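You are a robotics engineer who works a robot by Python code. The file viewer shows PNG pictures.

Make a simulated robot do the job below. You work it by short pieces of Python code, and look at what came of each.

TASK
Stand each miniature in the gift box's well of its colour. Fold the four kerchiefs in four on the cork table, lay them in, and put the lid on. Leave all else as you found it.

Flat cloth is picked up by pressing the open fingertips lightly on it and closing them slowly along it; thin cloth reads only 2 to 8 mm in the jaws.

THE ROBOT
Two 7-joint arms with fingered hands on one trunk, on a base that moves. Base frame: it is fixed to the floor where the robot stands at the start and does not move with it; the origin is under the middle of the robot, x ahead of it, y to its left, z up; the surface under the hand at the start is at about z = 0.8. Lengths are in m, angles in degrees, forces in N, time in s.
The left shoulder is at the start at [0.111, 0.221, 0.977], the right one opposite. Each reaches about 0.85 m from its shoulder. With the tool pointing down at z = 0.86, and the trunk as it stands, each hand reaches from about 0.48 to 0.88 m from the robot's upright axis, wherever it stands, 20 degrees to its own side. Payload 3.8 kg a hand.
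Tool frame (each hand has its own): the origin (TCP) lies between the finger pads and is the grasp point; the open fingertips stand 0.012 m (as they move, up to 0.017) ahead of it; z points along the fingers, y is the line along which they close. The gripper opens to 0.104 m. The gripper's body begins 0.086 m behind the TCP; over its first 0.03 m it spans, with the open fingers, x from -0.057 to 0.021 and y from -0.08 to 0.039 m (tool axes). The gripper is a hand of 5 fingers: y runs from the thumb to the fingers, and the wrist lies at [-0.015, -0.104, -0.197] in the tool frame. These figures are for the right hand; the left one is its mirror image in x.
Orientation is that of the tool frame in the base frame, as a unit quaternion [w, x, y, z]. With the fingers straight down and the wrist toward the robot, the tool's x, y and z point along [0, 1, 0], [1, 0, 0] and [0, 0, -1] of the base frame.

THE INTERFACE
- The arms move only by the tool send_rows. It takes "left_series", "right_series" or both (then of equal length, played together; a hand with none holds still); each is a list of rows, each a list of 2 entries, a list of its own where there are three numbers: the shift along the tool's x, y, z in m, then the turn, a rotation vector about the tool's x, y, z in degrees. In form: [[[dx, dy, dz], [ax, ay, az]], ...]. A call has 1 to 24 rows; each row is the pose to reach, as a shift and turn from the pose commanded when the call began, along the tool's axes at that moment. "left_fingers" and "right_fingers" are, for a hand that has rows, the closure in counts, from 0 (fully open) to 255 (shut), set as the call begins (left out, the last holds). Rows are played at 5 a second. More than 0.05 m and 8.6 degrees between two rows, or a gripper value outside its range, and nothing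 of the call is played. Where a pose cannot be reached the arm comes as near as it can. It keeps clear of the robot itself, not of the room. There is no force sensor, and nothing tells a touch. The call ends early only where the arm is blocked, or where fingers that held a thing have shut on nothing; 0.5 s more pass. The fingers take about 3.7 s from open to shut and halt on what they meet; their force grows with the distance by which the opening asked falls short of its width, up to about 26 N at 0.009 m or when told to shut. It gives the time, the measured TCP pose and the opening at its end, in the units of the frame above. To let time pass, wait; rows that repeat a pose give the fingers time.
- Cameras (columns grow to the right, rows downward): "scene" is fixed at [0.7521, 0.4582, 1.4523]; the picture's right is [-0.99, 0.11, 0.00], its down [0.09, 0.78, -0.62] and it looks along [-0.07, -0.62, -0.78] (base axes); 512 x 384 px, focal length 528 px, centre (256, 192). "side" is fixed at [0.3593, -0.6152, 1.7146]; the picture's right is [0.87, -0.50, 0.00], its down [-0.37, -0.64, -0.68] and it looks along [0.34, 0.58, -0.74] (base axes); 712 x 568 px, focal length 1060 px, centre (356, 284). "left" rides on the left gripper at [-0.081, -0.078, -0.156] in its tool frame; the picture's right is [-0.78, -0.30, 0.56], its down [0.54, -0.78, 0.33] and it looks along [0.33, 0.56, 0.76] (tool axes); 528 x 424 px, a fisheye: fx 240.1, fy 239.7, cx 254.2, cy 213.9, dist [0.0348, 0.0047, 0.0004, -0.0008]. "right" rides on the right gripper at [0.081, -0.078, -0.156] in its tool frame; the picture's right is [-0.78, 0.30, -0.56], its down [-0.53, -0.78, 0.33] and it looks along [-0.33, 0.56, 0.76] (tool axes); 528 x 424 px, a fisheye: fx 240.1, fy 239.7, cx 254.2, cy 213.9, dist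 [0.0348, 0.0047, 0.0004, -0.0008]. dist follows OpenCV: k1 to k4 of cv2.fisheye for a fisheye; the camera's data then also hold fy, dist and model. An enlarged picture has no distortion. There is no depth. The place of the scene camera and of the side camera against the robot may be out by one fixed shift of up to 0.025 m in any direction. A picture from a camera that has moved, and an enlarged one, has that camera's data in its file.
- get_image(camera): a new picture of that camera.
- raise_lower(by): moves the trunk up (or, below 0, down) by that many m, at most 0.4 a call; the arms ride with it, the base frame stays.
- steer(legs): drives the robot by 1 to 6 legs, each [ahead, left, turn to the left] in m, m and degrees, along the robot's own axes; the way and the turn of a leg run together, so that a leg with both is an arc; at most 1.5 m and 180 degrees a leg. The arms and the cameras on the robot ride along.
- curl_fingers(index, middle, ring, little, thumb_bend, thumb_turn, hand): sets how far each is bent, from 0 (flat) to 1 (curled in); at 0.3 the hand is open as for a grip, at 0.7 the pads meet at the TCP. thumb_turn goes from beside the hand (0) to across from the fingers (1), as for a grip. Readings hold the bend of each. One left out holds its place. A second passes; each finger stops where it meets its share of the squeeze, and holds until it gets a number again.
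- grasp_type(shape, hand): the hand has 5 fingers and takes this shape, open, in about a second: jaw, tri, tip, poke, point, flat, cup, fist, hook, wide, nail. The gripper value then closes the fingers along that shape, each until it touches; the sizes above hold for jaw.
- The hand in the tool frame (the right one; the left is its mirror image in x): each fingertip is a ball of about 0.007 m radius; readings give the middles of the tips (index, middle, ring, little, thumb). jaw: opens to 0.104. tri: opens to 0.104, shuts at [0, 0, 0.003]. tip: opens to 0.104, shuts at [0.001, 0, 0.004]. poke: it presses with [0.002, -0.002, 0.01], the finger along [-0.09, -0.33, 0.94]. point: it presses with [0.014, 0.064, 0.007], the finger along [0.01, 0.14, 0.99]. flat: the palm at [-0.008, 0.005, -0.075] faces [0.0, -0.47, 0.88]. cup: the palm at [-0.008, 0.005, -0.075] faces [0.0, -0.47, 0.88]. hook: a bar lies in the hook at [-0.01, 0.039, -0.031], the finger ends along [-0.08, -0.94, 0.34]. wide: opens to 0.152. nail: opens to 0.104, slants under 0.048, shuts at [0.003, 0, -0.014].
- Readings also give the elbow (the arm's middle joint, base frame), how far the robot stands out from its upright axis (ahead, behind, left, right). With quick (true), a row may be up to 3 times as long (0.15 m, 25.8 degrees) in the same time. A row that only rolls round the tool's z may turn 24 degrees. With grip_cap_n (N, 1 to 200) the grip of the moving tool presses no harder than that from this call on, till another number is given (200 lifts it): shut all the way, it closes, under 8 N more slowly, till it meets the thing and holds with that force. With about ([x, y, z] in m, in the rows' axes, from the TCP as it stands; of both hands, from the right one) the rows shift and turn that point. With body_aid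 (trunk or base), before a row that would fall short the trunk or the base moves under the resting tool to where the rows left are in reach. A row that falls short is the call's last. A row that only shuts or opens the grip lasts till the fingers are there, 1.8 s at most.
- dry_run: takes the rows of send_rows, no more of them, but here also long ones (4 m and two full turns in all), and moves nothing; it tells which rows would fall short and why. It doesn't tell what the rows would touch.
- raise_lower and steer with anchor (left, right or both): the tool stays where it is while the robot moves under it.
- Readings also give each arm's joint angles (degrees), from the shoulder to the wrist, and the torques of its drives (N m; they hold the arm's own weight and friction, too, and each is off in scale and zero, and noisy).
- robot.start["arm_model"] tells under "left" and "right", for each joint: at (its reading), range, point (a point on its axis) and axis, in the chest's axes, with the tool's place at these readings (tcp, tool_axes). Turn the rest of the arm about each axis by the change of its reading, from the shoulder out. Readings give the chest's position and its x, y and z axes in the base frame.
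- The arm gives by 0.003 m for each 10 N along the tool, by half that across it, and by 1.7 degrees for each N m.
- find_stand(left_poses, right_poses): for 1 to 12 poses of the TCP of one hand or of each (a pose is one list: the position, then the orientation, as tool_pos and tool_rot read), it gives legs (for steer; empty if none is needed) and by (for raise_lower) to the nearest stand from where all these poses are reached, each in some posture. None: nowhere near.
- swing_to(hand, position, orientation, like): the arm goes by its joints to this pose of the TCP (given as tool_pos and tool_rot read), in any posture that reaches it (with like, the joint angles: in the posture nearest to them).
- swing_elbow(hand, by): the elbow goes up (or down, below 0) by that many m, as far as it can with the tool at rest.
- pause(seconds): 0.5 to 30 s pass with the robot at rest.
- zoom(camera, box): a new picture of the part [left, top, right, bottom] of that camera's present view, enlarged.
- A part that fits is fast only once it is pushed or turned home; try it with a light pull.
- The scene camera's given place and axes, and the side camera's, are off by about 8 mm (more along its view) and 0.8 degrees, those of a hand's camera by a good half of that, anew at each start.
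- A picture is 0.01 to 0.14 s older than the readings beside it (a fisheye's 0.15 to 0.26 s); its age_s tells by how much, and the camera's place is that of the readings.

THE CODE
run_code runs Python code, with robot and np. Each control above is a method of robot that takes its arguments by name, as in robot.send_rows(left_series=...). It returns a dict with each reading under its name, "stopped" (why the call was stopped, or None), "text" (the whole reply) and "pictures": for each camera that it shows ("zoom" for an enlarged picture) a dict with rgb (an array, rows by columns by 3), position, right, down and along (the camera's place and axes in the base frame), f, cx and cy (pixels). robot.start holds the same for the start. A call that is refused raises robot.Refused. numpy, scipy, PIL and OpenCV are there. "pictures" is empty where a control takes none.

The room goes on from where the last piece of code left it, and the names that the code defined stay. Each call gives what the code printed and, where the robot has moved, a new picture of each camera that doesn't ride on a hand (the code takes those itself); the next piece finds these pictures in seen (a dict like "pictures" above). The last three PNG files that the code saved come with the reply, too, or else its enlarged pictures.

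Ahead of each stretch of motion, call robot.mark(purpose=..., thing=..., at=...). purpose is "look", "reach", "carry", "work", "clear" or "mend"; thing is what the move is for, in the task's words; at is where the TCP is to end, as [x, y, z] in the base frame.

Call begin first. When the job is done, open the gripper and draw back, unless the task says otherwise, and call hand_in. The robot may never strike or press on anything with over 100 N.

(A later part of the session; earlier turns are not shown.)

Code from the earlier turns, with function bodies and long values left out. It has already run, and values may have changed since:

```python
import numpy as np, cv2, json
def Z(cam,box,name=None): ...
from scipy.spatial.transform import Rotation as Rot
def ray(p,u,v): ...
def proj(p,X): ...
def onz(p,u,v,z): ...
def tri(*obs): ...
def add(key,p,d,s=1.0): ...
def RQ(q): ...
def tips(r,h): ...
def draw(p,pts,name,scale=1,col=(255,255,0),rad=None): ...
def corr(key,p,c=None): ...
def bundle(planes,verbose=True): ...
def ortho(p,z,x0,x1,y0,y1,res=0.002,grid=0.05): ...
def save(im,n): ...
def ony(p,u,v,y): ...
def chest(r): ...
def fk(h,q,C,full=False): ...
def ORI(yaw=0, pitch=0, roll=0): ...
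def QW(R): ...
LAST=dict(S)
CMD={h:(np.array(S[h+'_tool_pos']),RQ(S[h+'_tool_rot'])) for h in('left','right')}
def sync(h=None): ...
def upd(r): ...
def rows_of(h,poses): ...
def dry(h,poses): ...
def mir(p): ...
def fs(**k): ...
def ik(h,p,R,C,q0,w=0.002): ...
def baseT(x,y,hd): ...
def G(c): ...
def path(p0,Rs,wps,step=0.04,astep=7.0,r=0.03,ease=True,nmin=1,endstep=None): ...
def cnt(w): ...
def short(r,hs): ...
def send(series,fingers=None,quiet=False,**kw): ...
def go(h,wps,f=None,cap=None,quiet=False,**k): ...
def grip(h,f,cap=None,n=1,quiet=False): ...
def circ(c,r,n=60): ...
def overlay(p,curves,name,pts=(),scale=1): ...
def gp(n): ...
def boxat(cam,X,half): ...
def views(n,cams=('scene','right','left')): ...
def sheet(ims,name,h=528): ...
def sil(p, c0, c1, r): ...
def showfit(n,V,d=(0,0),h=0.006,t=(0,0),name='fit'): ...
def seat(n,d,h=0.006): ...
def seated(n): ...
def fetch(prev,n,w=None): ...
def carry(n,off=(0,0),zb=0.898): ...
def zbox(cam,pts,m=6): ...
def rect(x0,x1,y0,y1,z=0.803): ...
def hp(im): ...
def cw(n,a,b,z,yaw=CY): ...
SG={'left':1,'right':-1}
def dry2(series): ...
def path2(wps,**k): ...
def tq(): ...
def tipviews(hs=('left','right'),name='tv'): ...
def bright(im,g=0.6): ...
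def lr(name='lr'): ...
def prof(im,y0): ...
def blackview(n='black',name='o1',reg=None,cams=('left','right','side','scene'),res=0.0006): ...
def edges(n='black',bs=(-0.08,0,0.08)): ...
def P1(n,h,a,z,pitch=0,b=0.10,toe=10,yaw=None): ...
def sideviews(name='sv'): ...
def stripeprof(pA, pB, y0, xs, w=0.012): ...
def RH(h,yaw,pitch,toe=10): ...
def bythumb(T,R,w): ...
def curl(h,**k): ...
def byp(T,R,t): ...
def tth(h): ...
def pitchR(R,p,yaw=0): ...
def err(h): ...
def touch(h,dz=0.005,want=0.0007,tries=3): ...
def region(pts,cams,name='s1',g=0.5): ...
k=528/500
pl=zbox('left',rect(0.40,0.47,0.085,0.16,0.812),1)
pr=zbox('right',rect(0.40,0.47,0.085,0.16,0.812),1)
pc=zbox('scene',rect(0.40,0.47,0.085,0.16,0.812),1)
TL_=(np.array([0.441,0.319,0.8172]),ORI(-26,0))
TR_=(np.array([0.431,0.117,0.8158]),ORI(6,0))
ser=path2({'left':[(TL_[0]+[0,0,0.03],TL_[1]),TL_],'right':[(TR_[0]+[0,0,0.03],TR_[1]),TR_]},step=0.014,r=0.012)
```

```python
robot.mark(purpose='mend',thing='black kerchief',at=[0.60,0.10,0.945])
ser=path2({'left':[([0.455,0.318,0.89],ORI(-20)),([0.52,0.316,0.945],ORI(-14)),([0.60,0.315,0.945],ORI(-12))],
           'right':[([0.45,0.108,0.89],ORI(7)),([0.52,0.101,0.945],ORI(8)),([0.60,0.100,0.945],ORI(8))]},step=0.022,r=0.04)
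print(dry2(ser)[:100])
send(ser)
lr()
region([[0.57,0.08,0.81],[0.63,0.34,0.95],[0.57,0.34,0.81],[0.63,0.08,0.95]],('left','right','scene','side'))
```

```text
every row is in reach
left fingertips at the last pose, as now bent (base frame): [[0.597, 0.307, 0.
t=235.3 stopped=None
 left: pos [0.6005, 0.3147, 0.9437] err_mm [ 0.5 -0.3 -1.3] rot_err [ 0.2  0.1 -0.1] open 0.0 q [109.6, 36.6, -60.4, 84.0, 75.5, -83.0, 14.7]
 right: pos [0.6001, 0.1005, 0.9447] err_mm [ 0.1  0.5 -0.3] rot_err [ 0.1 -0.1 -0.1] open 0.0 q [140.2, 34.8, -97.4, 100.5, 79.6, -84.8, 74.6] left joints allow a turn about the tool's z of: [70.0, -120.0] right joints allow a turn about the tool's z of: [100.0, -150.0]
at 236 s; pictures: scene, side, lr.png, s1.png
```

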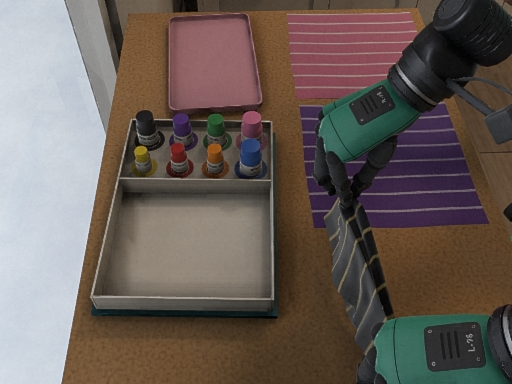

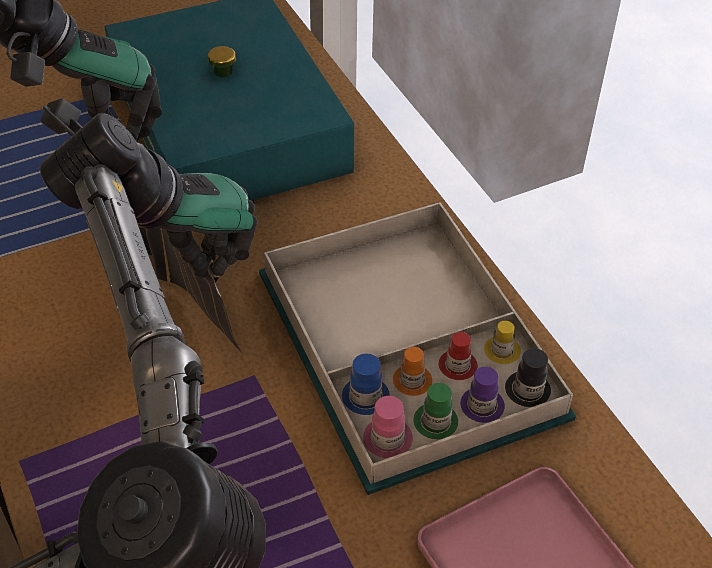

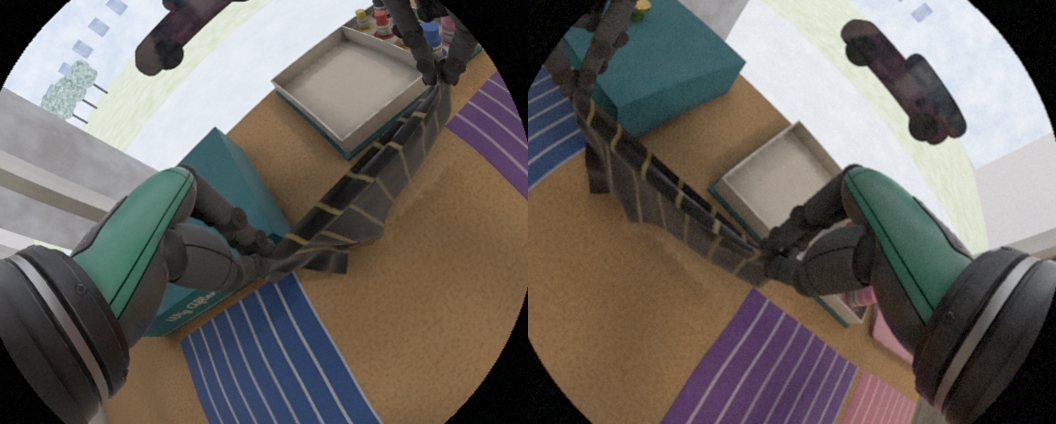

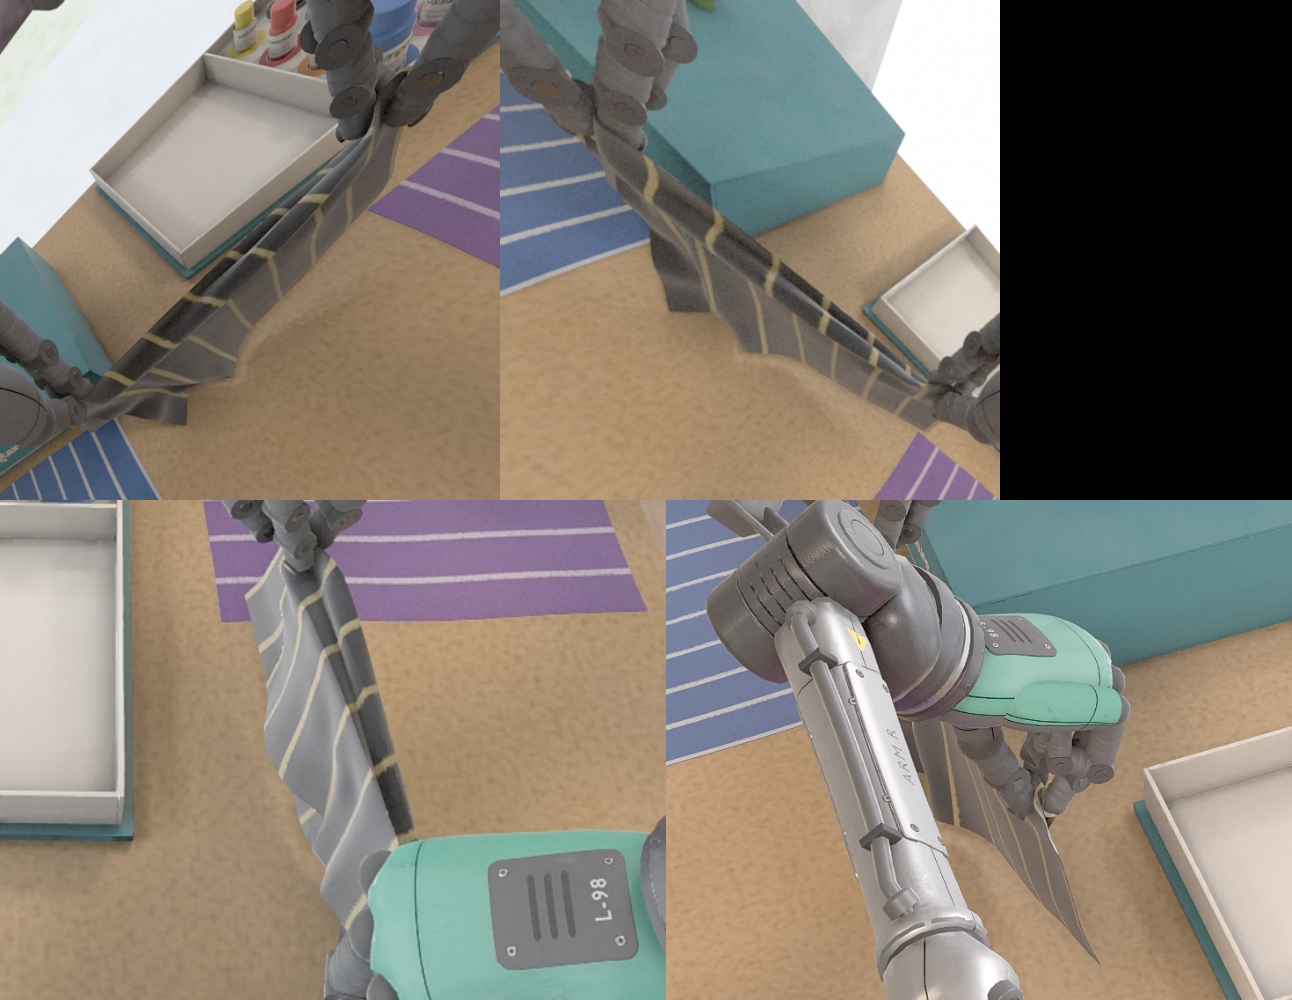

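```python
region([[0.59,0.23,0.81],[0.61,0.34,0.94],[0.59,0.34,0.81],[0.61,0.23,0.94]],('left','right','side'),g=0.45)
```

```text
at 236 s; pictures: s1.png
```

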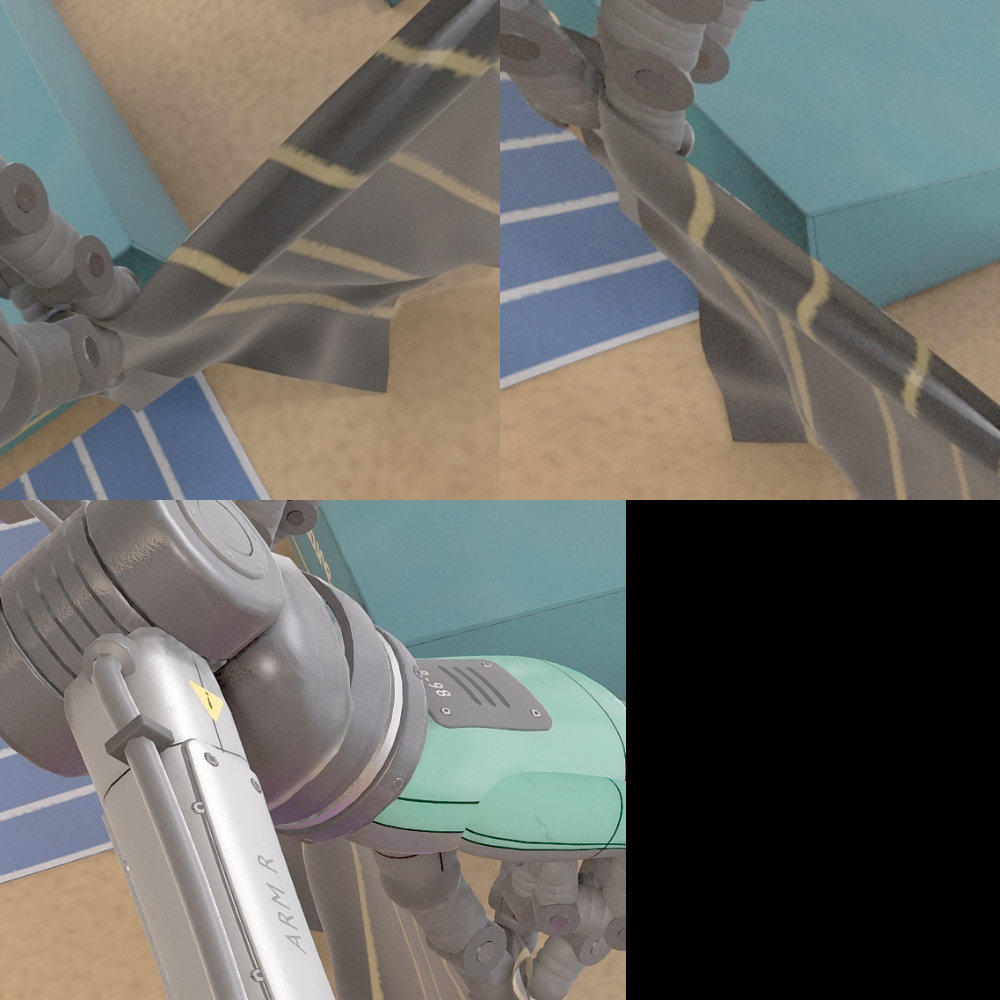

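```python
robot.mark(purpose='work',thing='black kerchief',at=[0.465,0.099,0.822])
RL=ORI(-14);RR=ORI(8)
ser=path2({'left':[([0.575,0.316,0.916],pitchR(RL,2)),([0.486,0.316,0.836],pitchR(RL,14)),([0.465,0.316,0.823],pitchR(RL,16))],
           'right':[([0.575,0.099,0.916],pitchR(RR,2)),([0.486,0.099,0.836],pitchR(RR,14)),([0.465,0.099,0.822],pitchR(RR,16))]},step=0.017)
d=dry2(ser);print(len(ser['left']),d[:100])
if 'every row' in d:
    send(ser);lr();blackview(reg=(0.40,0.62,0.04,0.37),res=0.0005)
```

```text
13 every row is in reach
left fingertips at the last pose, as now bent (base frame): [[0.462, 0.308, 0.
t=239.4 stopped=None
 left: pos [0.4656, 0.3154, 0.8224] err_mm [ 0.6 -0.6 -0.6] rot_err [ 0.2 -0.   0.1] open 0.0 q [83.3, 76.4, -60.0, 134.2, 58.7, -51.5, 32.3]
 right: pos [0.4647, 0.0994, 0.8215] err_mm [-0.3  0.4 -0.5] rot_err [ 0.1 -0.  -0. ] open 0.0 q [136.2, 28.5, -108.0, 136.7, 54.7, -95.9, 117.1] left joints allow a turn about the tool's z of: [200.0, -130.0] right joints allow a turn about the tool's z of: [60.0, -270.0]
at 239 s; pictures: scene, side, lr.png, o1.png
```

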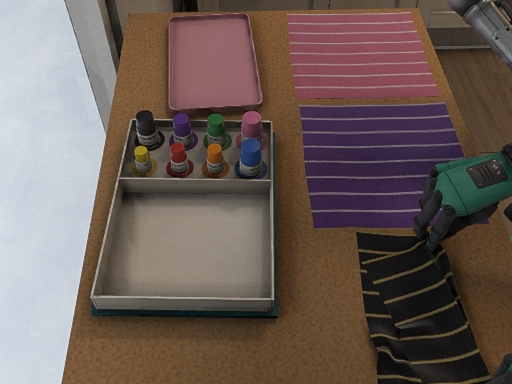

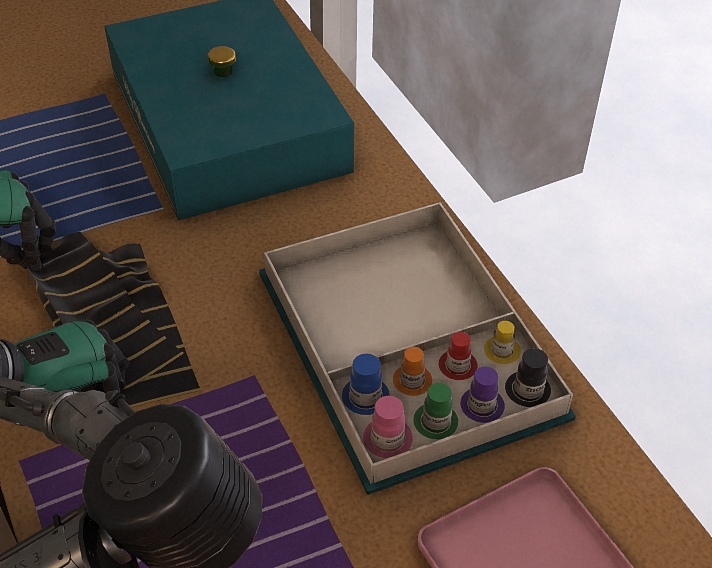

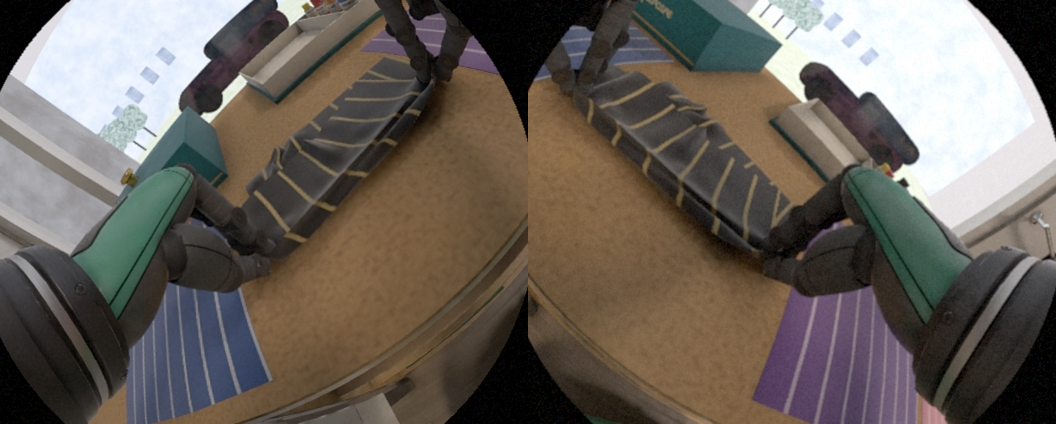

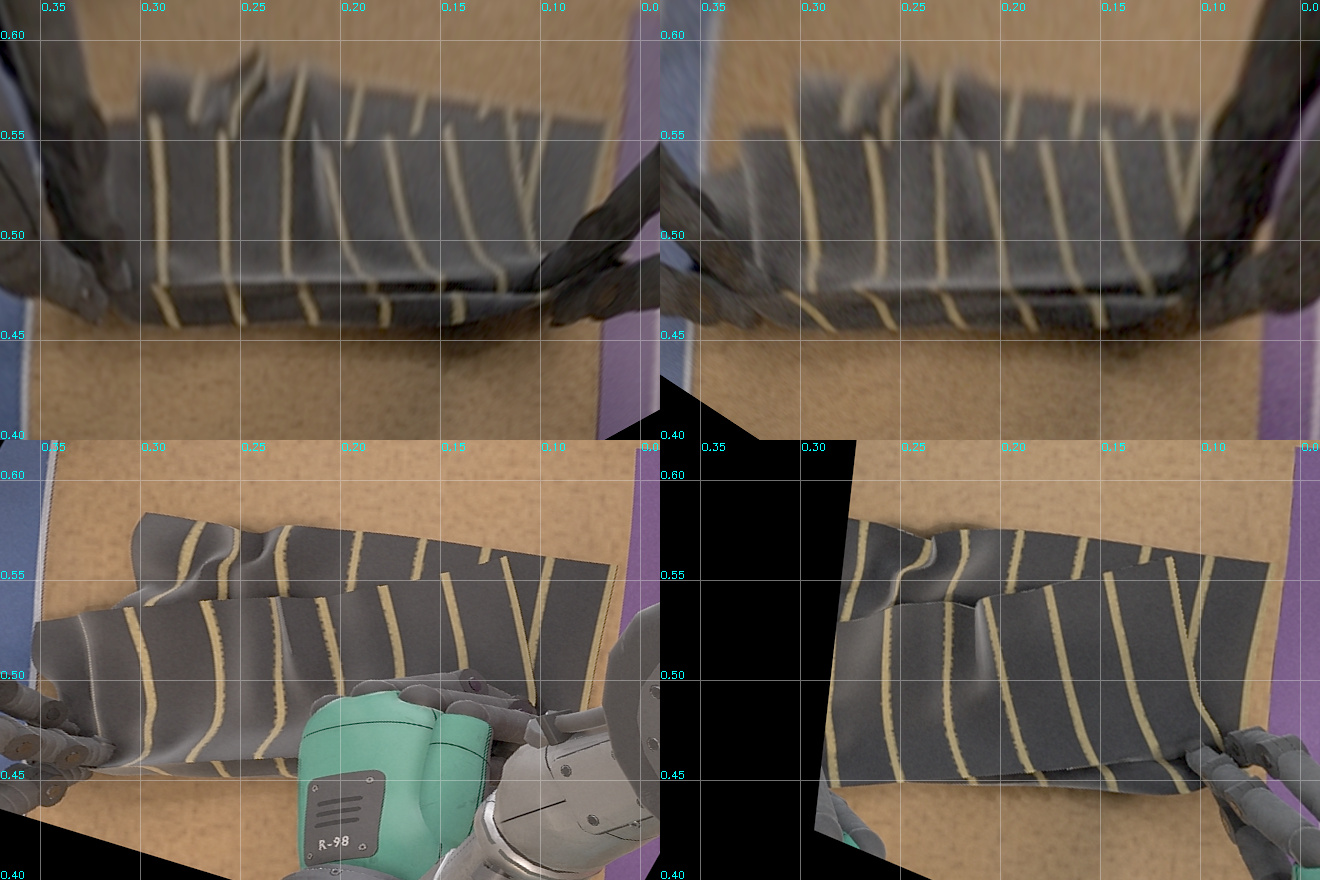

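```python
robot.mark(purpose='mend',thing='black kerchief',at=[0.50,0.11,0.85])
ser={}
for h in SG:
    p,R=CMD[h]
    ser[h]=[(p+[-0.002*i,0,0.0003*i],R) for i in range(1,5)]+[(p+[-0.009,0,0.008],R),(p+[-0.008,0,0.02],pitchR(R,-3)),(p+[0.005,0,0.032],pitchR(R,-7)),(p+[0.025,0,0.036],pitchR(R,-10))]
send(ser,{h:cnt(0.034) for h in SG},grip_cap_n=20)
blackview(reg=(0.40,0.62,0.04,0.37),res=0.0005)
```

```text
t=241.5 stopped=None
 left: pos [0.4892, 0.3165, 0.8587] err_mm [-0.8  0.5 -0.3] rot_err [-0.2  0.1  0.2] open 0.0331 q [91.8, 63.7, -57.2, 121.6, 72.3, -69.0, 24.8]
 right: pos [0.4895, 0.0983, 0.8583] err_mm [-0.5 -0.7  0.3] rot_err [-0.1 -0.1  0. ] open 0.0339 q [137.6, 35.5, -101.3, 128.8, 67.7, -89.4, 102.1] left joints allow a turn about the tool's z of: [190.0, -150.0] right joints allow a turn about the tool's z of: [120.0, -250.0]
at 242 s; pictures: scene, side, o1.png
```

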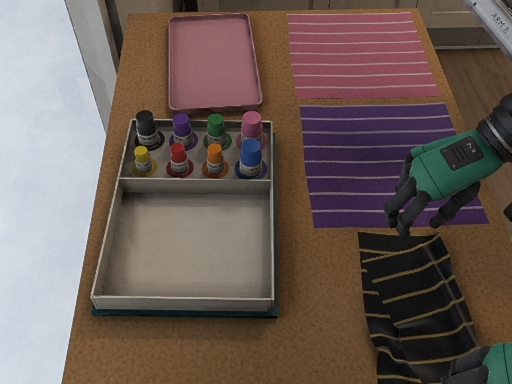

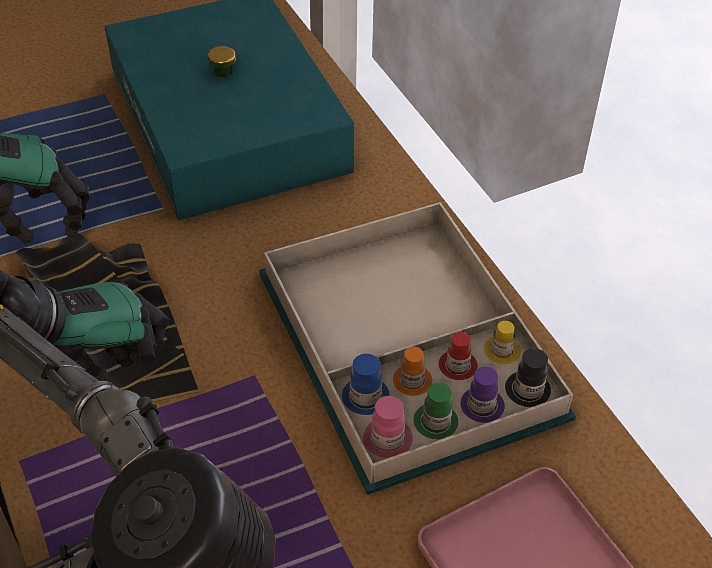

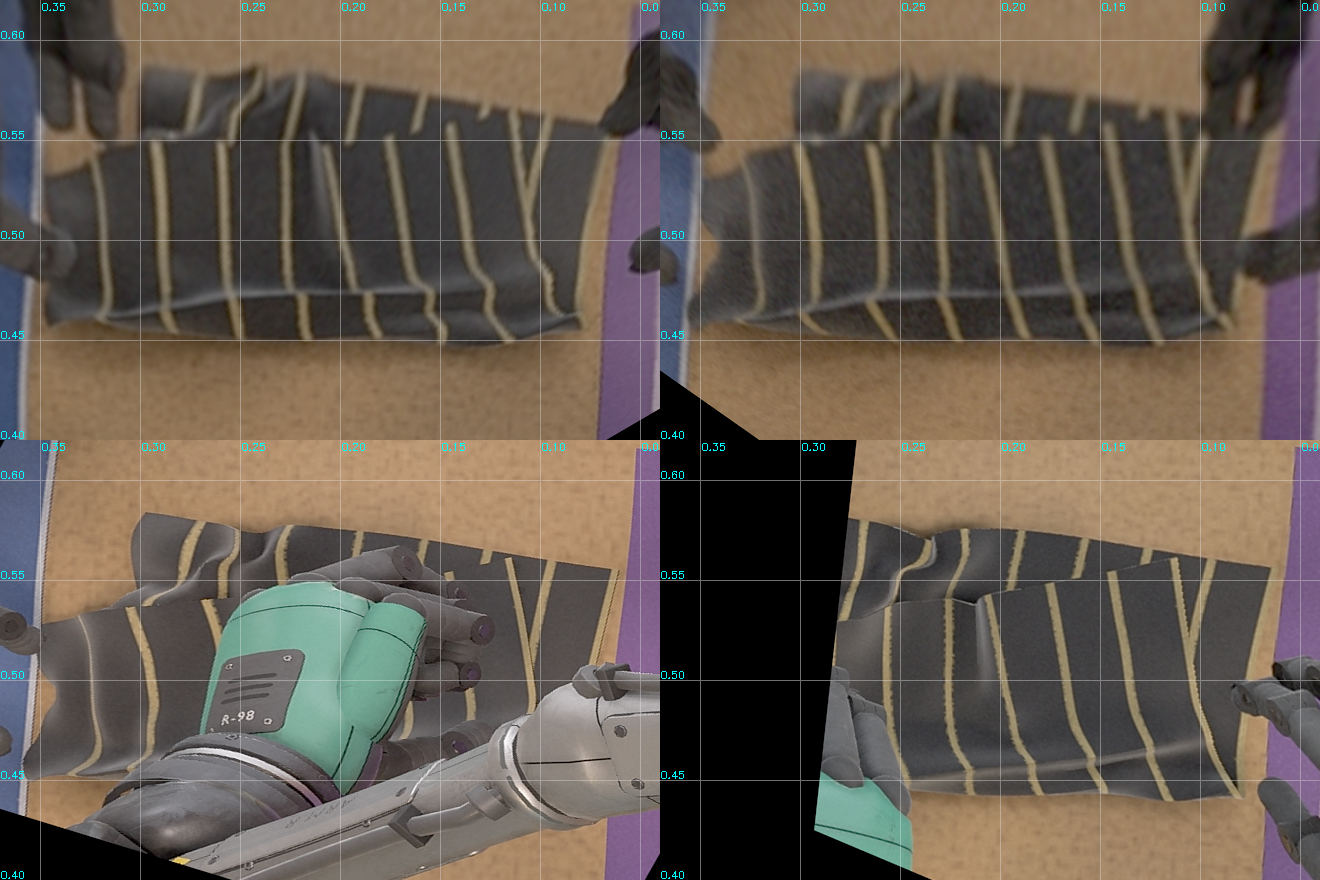

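```python
blackview('black','o1',reg=(0.38,0.66,0.02,0.40))
p=G('side');q=G('scene')
save(np.hstack([bright(p['rgb'],0.8),cv2.resize(bright(q['rgb'],0.8),(757,568))]),'v1')
```

```text
at 242 s; pictures: o1.png, v1.png
```

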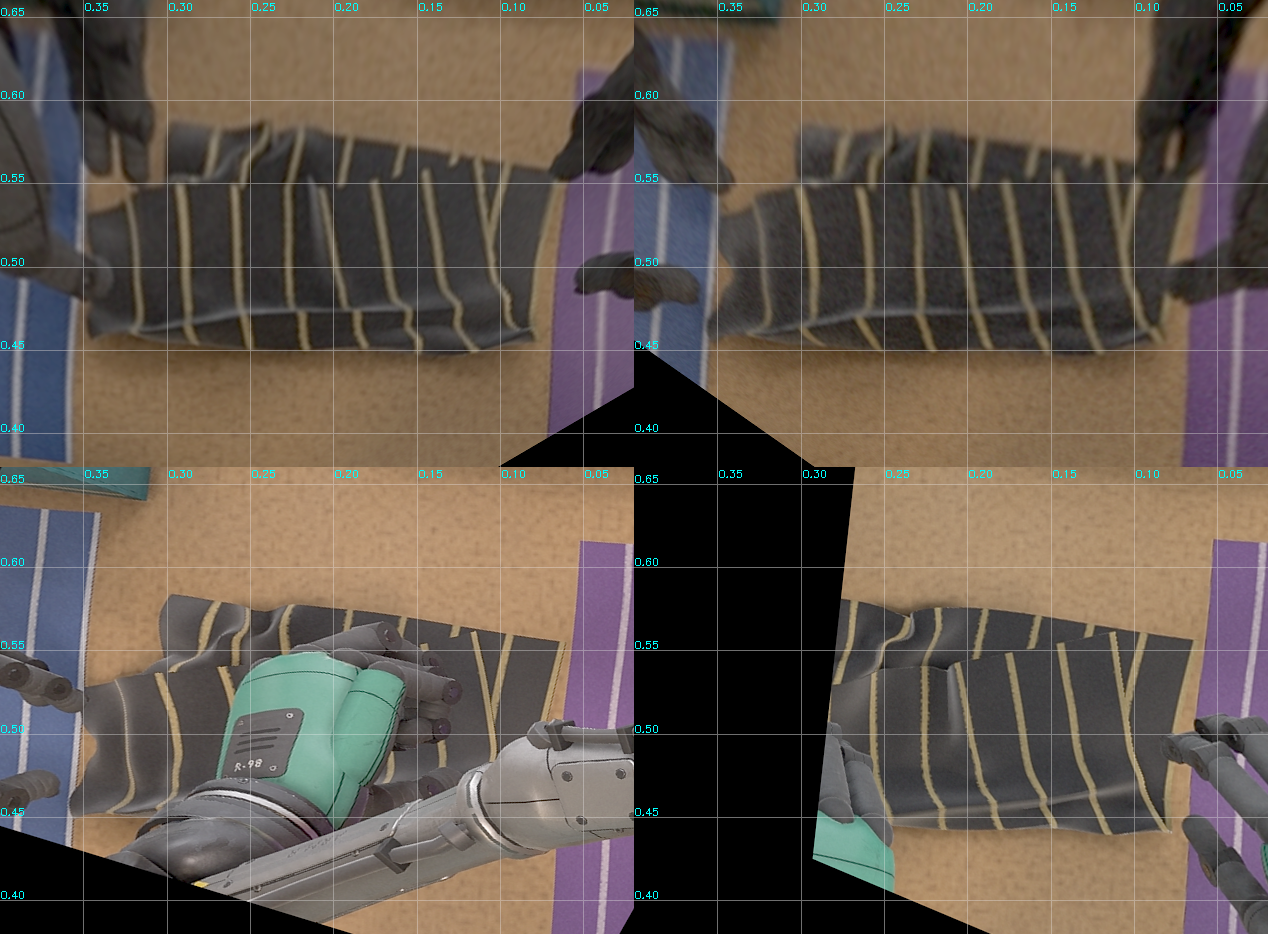

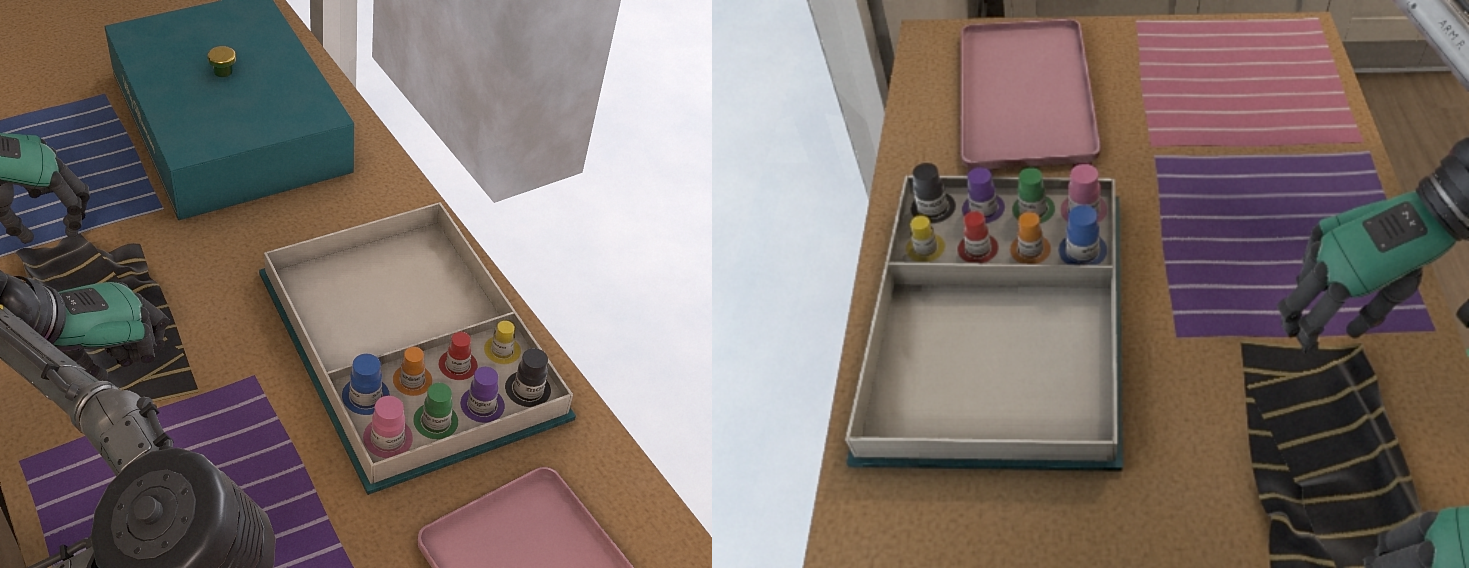

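```python
print({h:(CMD[h][0].round(4)) for h in SG}); print(np.round(tips(LAST,'left'),4),np.round(tips(LAST,'right'),4))
RL=CMD['left'][1];RR=CMD['right'][1]
tl=np.array(LAST['left_fingertips'][4]);tr=np.array(LAST['right_fingertips'][4])
A={'left':byp([0.511,0.317,0.8165],RL,tl),'right':byp([0.536,0.132,0.815],RR,tr)}
B={'left':byp([0.546,0.272,0.812],RL,tl),'right':byp([0.524,0.087,0.8105],RR,tr)}
print(dry2({h:[A[h],B[h]] for h in SG}))
robot.mark(purpose='mend',thing='black kerchief',at=A['left'][0].round(3).tolist())
send(path2({h:[(A[h][0]+[0,0,0.012],A[h][1]),A[h]] for h in SG},step=0.025,r=0.01))
e0={h:err(h)[2] for h in SG}
send({h:[(A[h][0]-[0,0,0.0042],A[h][1])] for h in SG},quiet=True)
for h in SG: print(h,'press',round((err(h)[2]-e0[h])*1000,2),np.round(tips(LAST,h)[[0,1,4]],4))
sideviews('sv')
```

```text
{'left': array([0.49 , 0.316, 0.859]), 'right': array([0.49 , 0.099, 0.858])}
[[0.5108 0.3032 0.8571]
 [0.5149 0.3185 0.8573]
 [0.483  0.3427 0.914 ]
 [0.4835 0.354  0.9214]
 [0.4653 0.3223 0.8529]] [[0.5127 0.1104 0.8565]
 [0.5152 0.0946 0.8564]
 [0.4798 0.0728 0.9135]
 [0.4804 0.0605 0.9196]
 [0.4657 0.0946 0.8519]]
every row is in reach
left fingertips at the last pose, as now bent (base frame): [[0.591, 0.253, 0.815], [0.595, 0.268, 0.816], [0.563, 0.292, 0.873], [0.564, 0.303, 0.879], [0.545, 0.272, 0.812]]
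right fingertips at the last pose, as now bent (base frame): [[0.57, 0.103, 0.815], [0.573, 0.086, 0.815], [0.538, 0.065, 0.872], [0.538, 0.053, 0.878], [0.523, 0.087, 0.811]]
t=243.3 stopped=None
 left: pos [0.5343, 0.3112, 0.8216] err_mm [-0.6  0.1 -0.7] rot_err [-0.1  0.2  0.2] open 0.0331 q [91.2, 56.6, -62.2, 113.2, 66.7, -65.2, 23.6]
 right: pos [0.5593, 0.1358, 0.8208] err_mm [-0.5  0.1 -0.5] rot_err [-0.1 -0.3  0. ] open 0.0339 q [132.0, 29.3, -106.1, 113.4, 61.1, -81.4, 96.9] left joints allow a turn about the tool's z of: [180.0, -170.0] right joints allow a turn about the tool's z of: [100.0, -230.0]
left press 1.7 [[0.5566 0.2979 0.8175]
 [0.5607 0.3132 0.8177]
 [0.5111 0.317  0.8133]]
right press 0.9 [[0.5826 0.1478 0.8158]
 [0.5851 0.132  0.8157]
 [0.5356 0.132  0.8111]]
at 244 s; pictures: scene, side, sv.png
```

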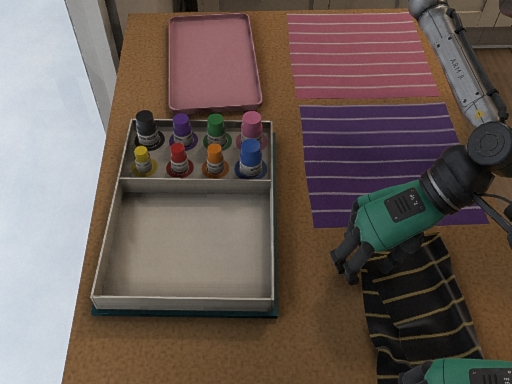

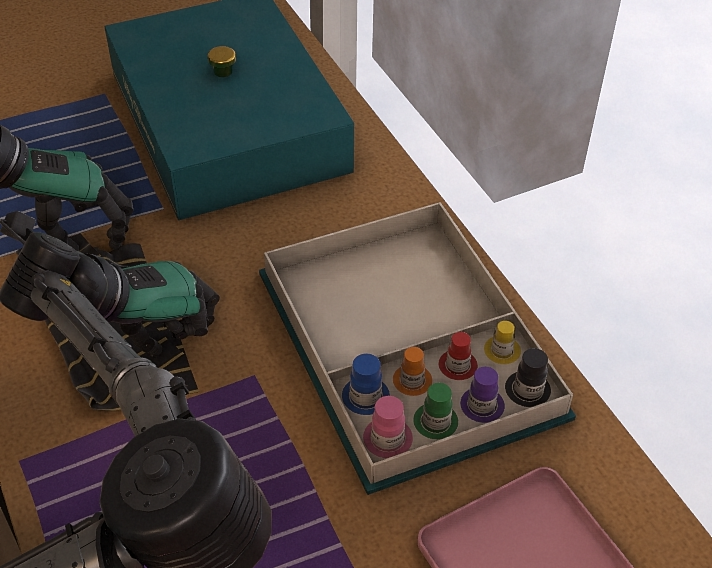

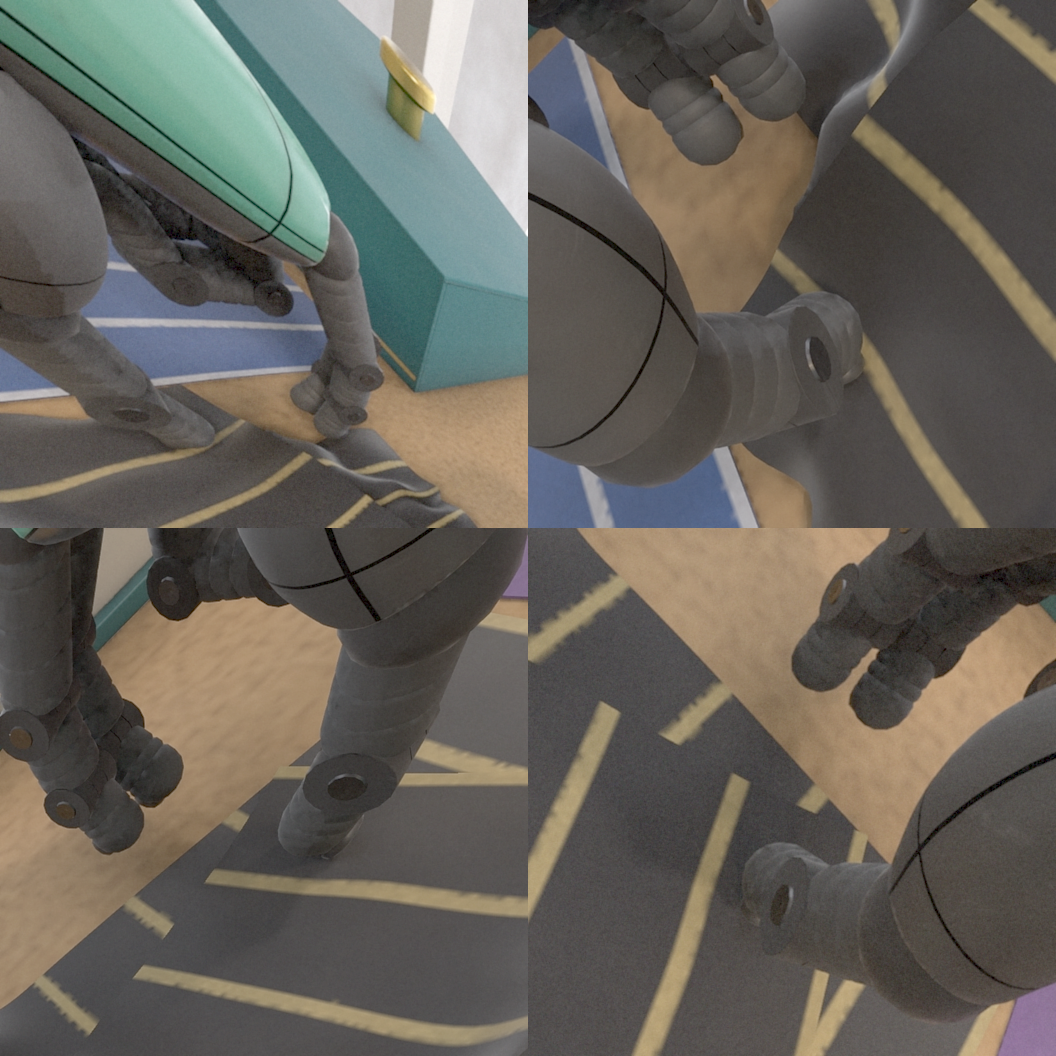

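```python
RL2=RL*Rot.from_euler('x',-8,degrees=True)
mid={'left':byp([0.514,0.312,0.8127],RL2,tl),'right':byp([0.5345,0.126,0.8107],RR,tr)}
B={'left':byp([0.538,0.283,0.8129],RL2,tl),'right':byp([0.527,0.098,0.8107],RR,tr)}
robot.mark(purpose='mend',thing='black kerchief',at=B['left'][0].round(3).tolist())
send(path2({h:[mid[h],B[h]] for h in SG},step=0.008,astep=3,r=0.005))
for h in SG: print(h,np.round(tips(LAST,h)[[0,1,4]],4))
blackview('black','o1',reg=(0.38,0.66,0.02,0.40))
```

```text
t=246.2 stopped=None
 left: pos [0.5598, 0.2787, 0.8223] err_mm [-1.1  1.4  0.2] rot_err [ 0.1  0.2 -0. ] open 0.0335 q [88.4, 52.9, -62.2, 114.3, 57.2, -59.1, 29.2]
 right: pos [0.5503, 0.1019, 0.8178] err_mm [-0.5  0.2  0.8] rot_err [-0.1 -0.2 -0. ] open 0.0328 q [132.3, 36.2, -106.6, 120.5, 59.6, -82.0, 97.1] left joints allow a turn about the tool's z of: [190.0, -140.0] right joints allow a turn about the tool's z of: [100.0, -240.0]
left [[0.5813 0.2653 0.8239]
 [0.5855 0.2805 0.8243]
 [0.5369 0.2844 0.8132]]
right [[0.5736 0.114  0.8161]
 [0.576  0.0982 0.816 ]
 [0.5265 0.0982 0.8114]]
at 246 s; pictures: scene, side, o1.png
```

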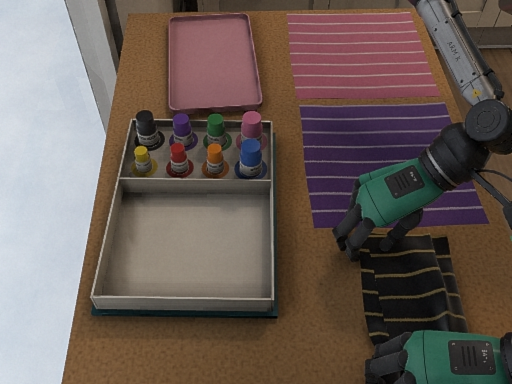

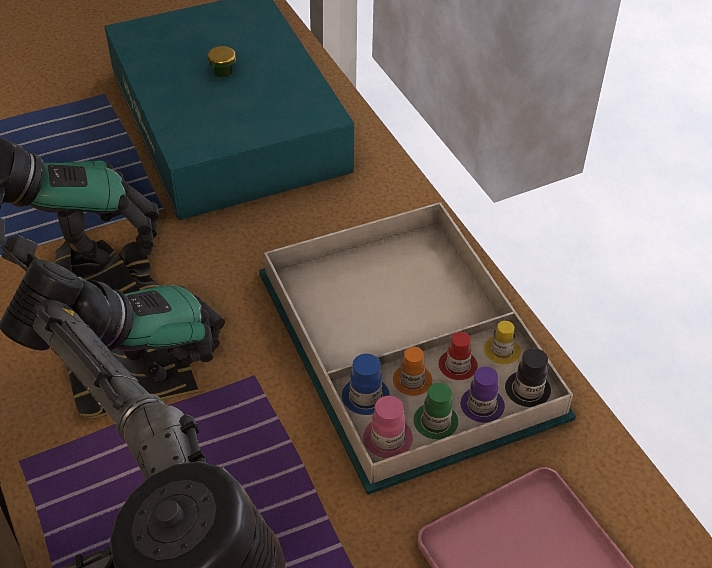

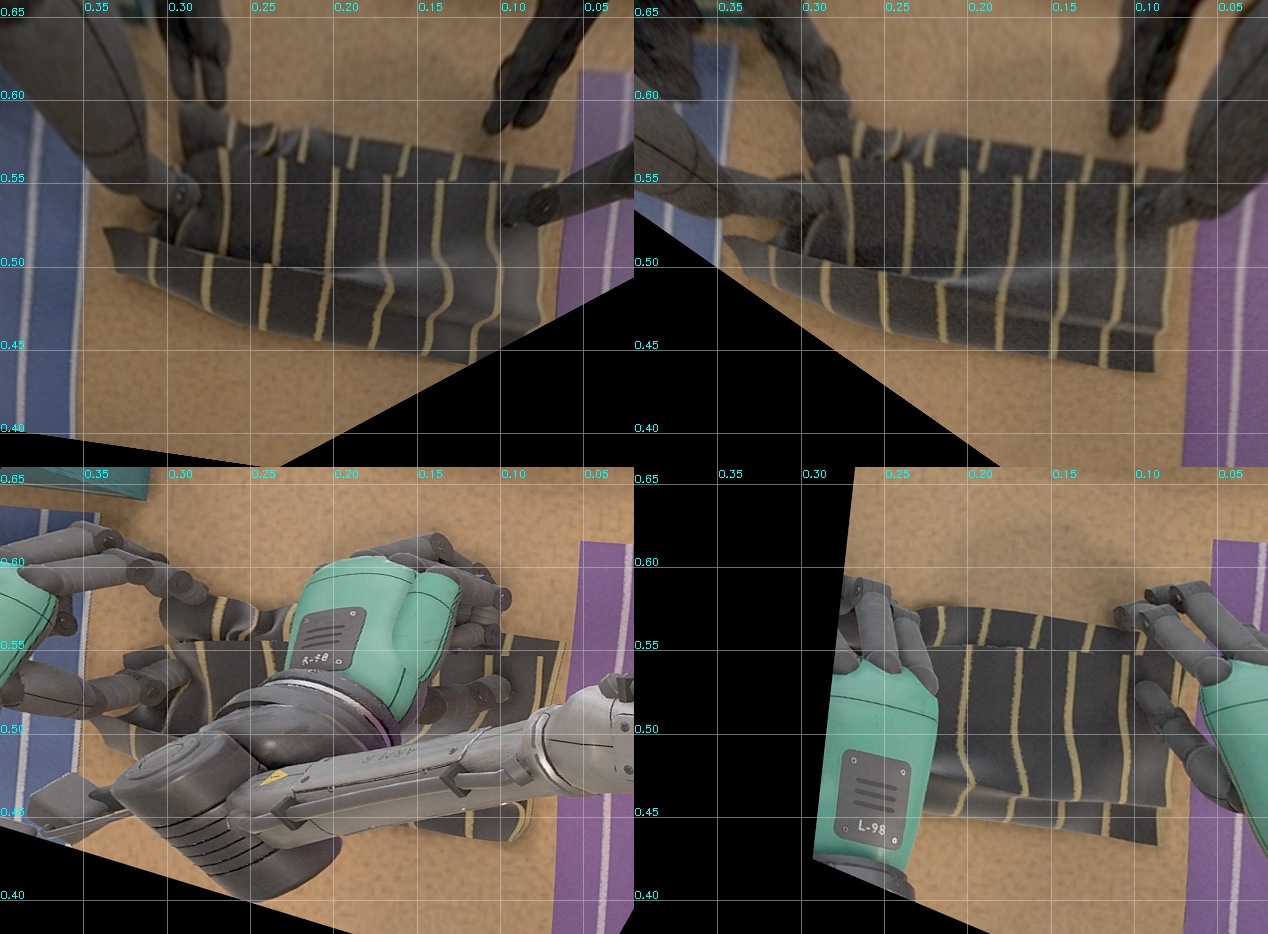

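```python
B={'left':byp([0.547,0.272,0.8129],RL2,tl),'right':byp([0.528,0.088,0.8107],RR,tr)}
robot.mark(purpose='mend',thing='black kerchief',at=B['left'][0].round(3).tolist())
s1=path2({h:[B[h]] for h in SG},step=0.007,astep=3,r=0.005,nmin=3) if False else {h:path(*CMD[h],[B[h]],step=0.007,nmin=3) for h in SG}
up={'left':[(B['left'][0]+[0,0,0.025],RL2),(np.array([0.53,0.33,0.885]),RH('left',0,5,10))],'right':[(B['right'][0]+[0,0,0.025],RR),(np.array([0.535,0.075,0.885]),RH('right',0,3,25))]}
s2={h:path(*B[h],up[h],step=0.03,r=0.015,nmin=5) for h in SG}
send({h:s1[h]+[B[h]]+s2[h] for h in SG})
blackview('black','o1',reg=(0.38,0.66,0.02,0.40))
region(rect(0.42,0.6,0.05,0.36,0.81),('left','right','side','scene'),'s1')
```

```text
t=248.8 stopped=None
 left: pos [0.53, 0.3299, 0.8843] err_mm [ 0.  -0.1 -0.7] rot_err [-0.2 -0.1 -0.2] open 0.0331 q [96.6, 56.1, -57.9, 110.7, 71.9, -73.4, 24.0]
 right: pos [0.5351, 0.0749, 0.8846] err_mm [ 0.1 -0.1 -0.4] rot_err [-0.1 -0.1  0.2] open 0.0343 q [138.6, 48.2, -101.0, 124.2, 72.9, -74.4, 71.3] left joints allow a turn about the tool's z of: [170.0, -170.0] right joints allow a turn about the tool's z of: [140.0, -210.0]
at 249 s; pictures: scene, side, o1.png, s1.png
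```

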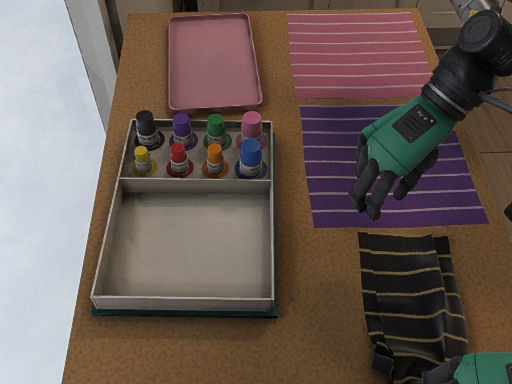

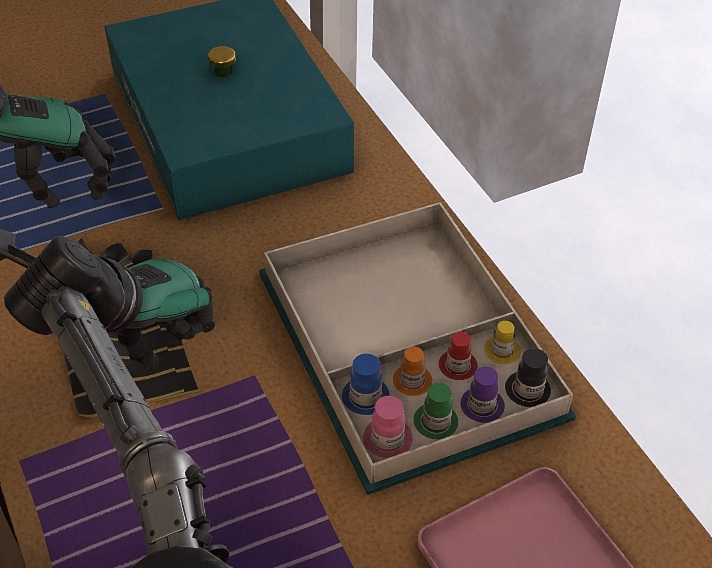

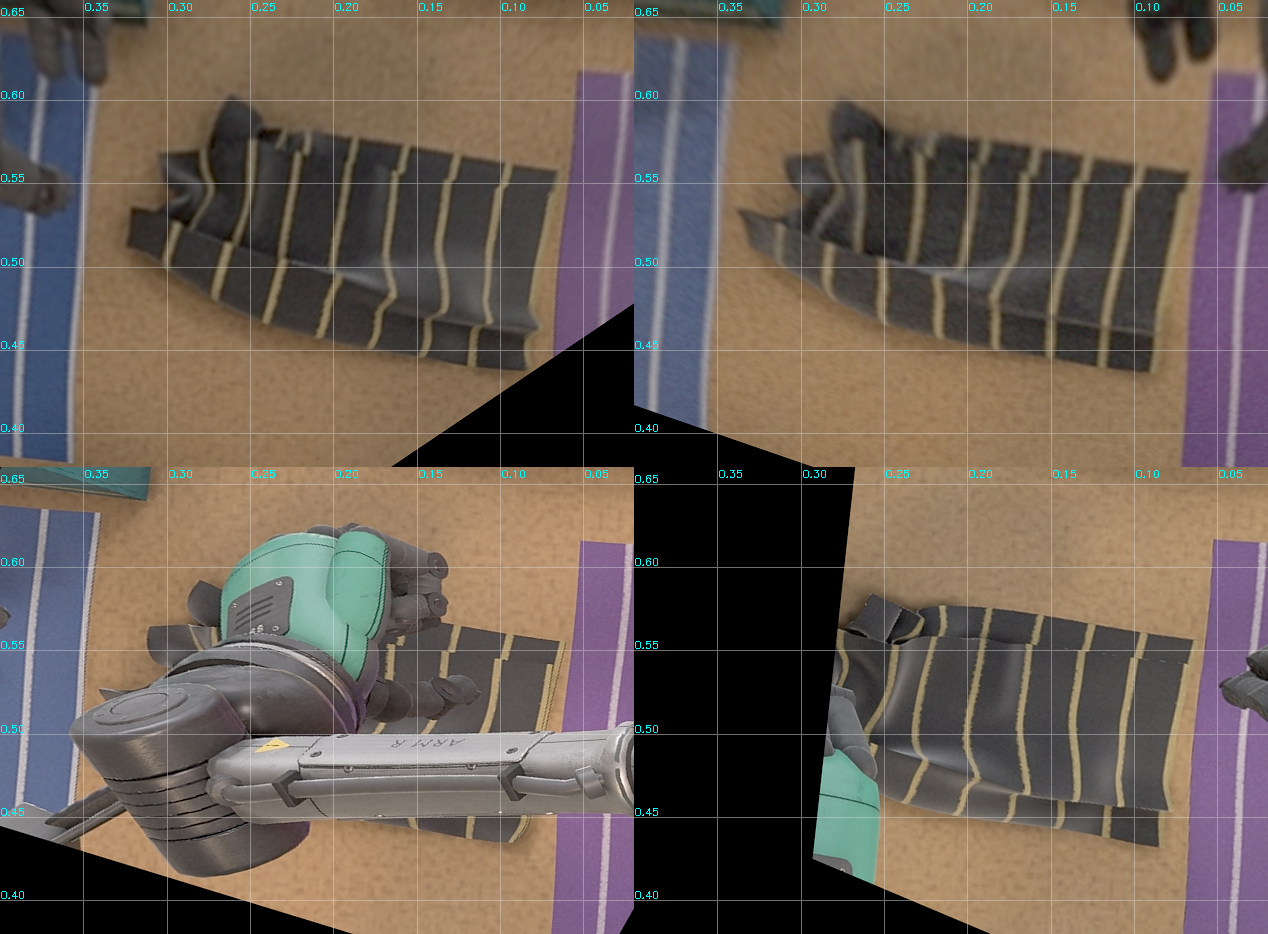

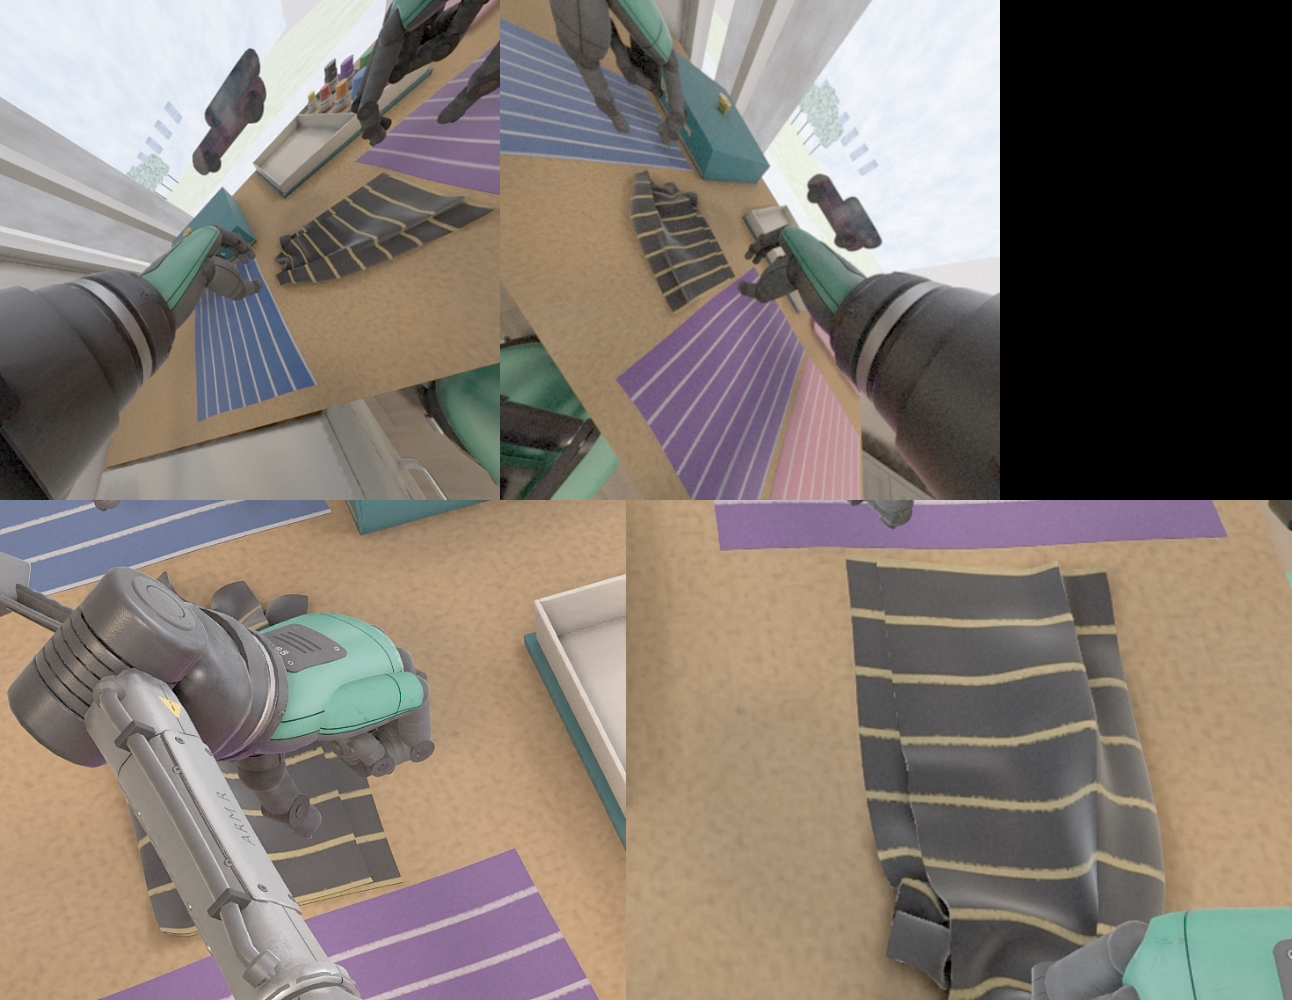

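```python
region(rect(0.47,0.60,0.21,0.34,0.812),('left','right','side','scene'),'s1',0.45)
region(rect(0.44,0.60,0.12,0.34,0.812),('left','right'),'s2',0.45)
```

```text
at 249 s; pictures: s1.png, s2.png
```

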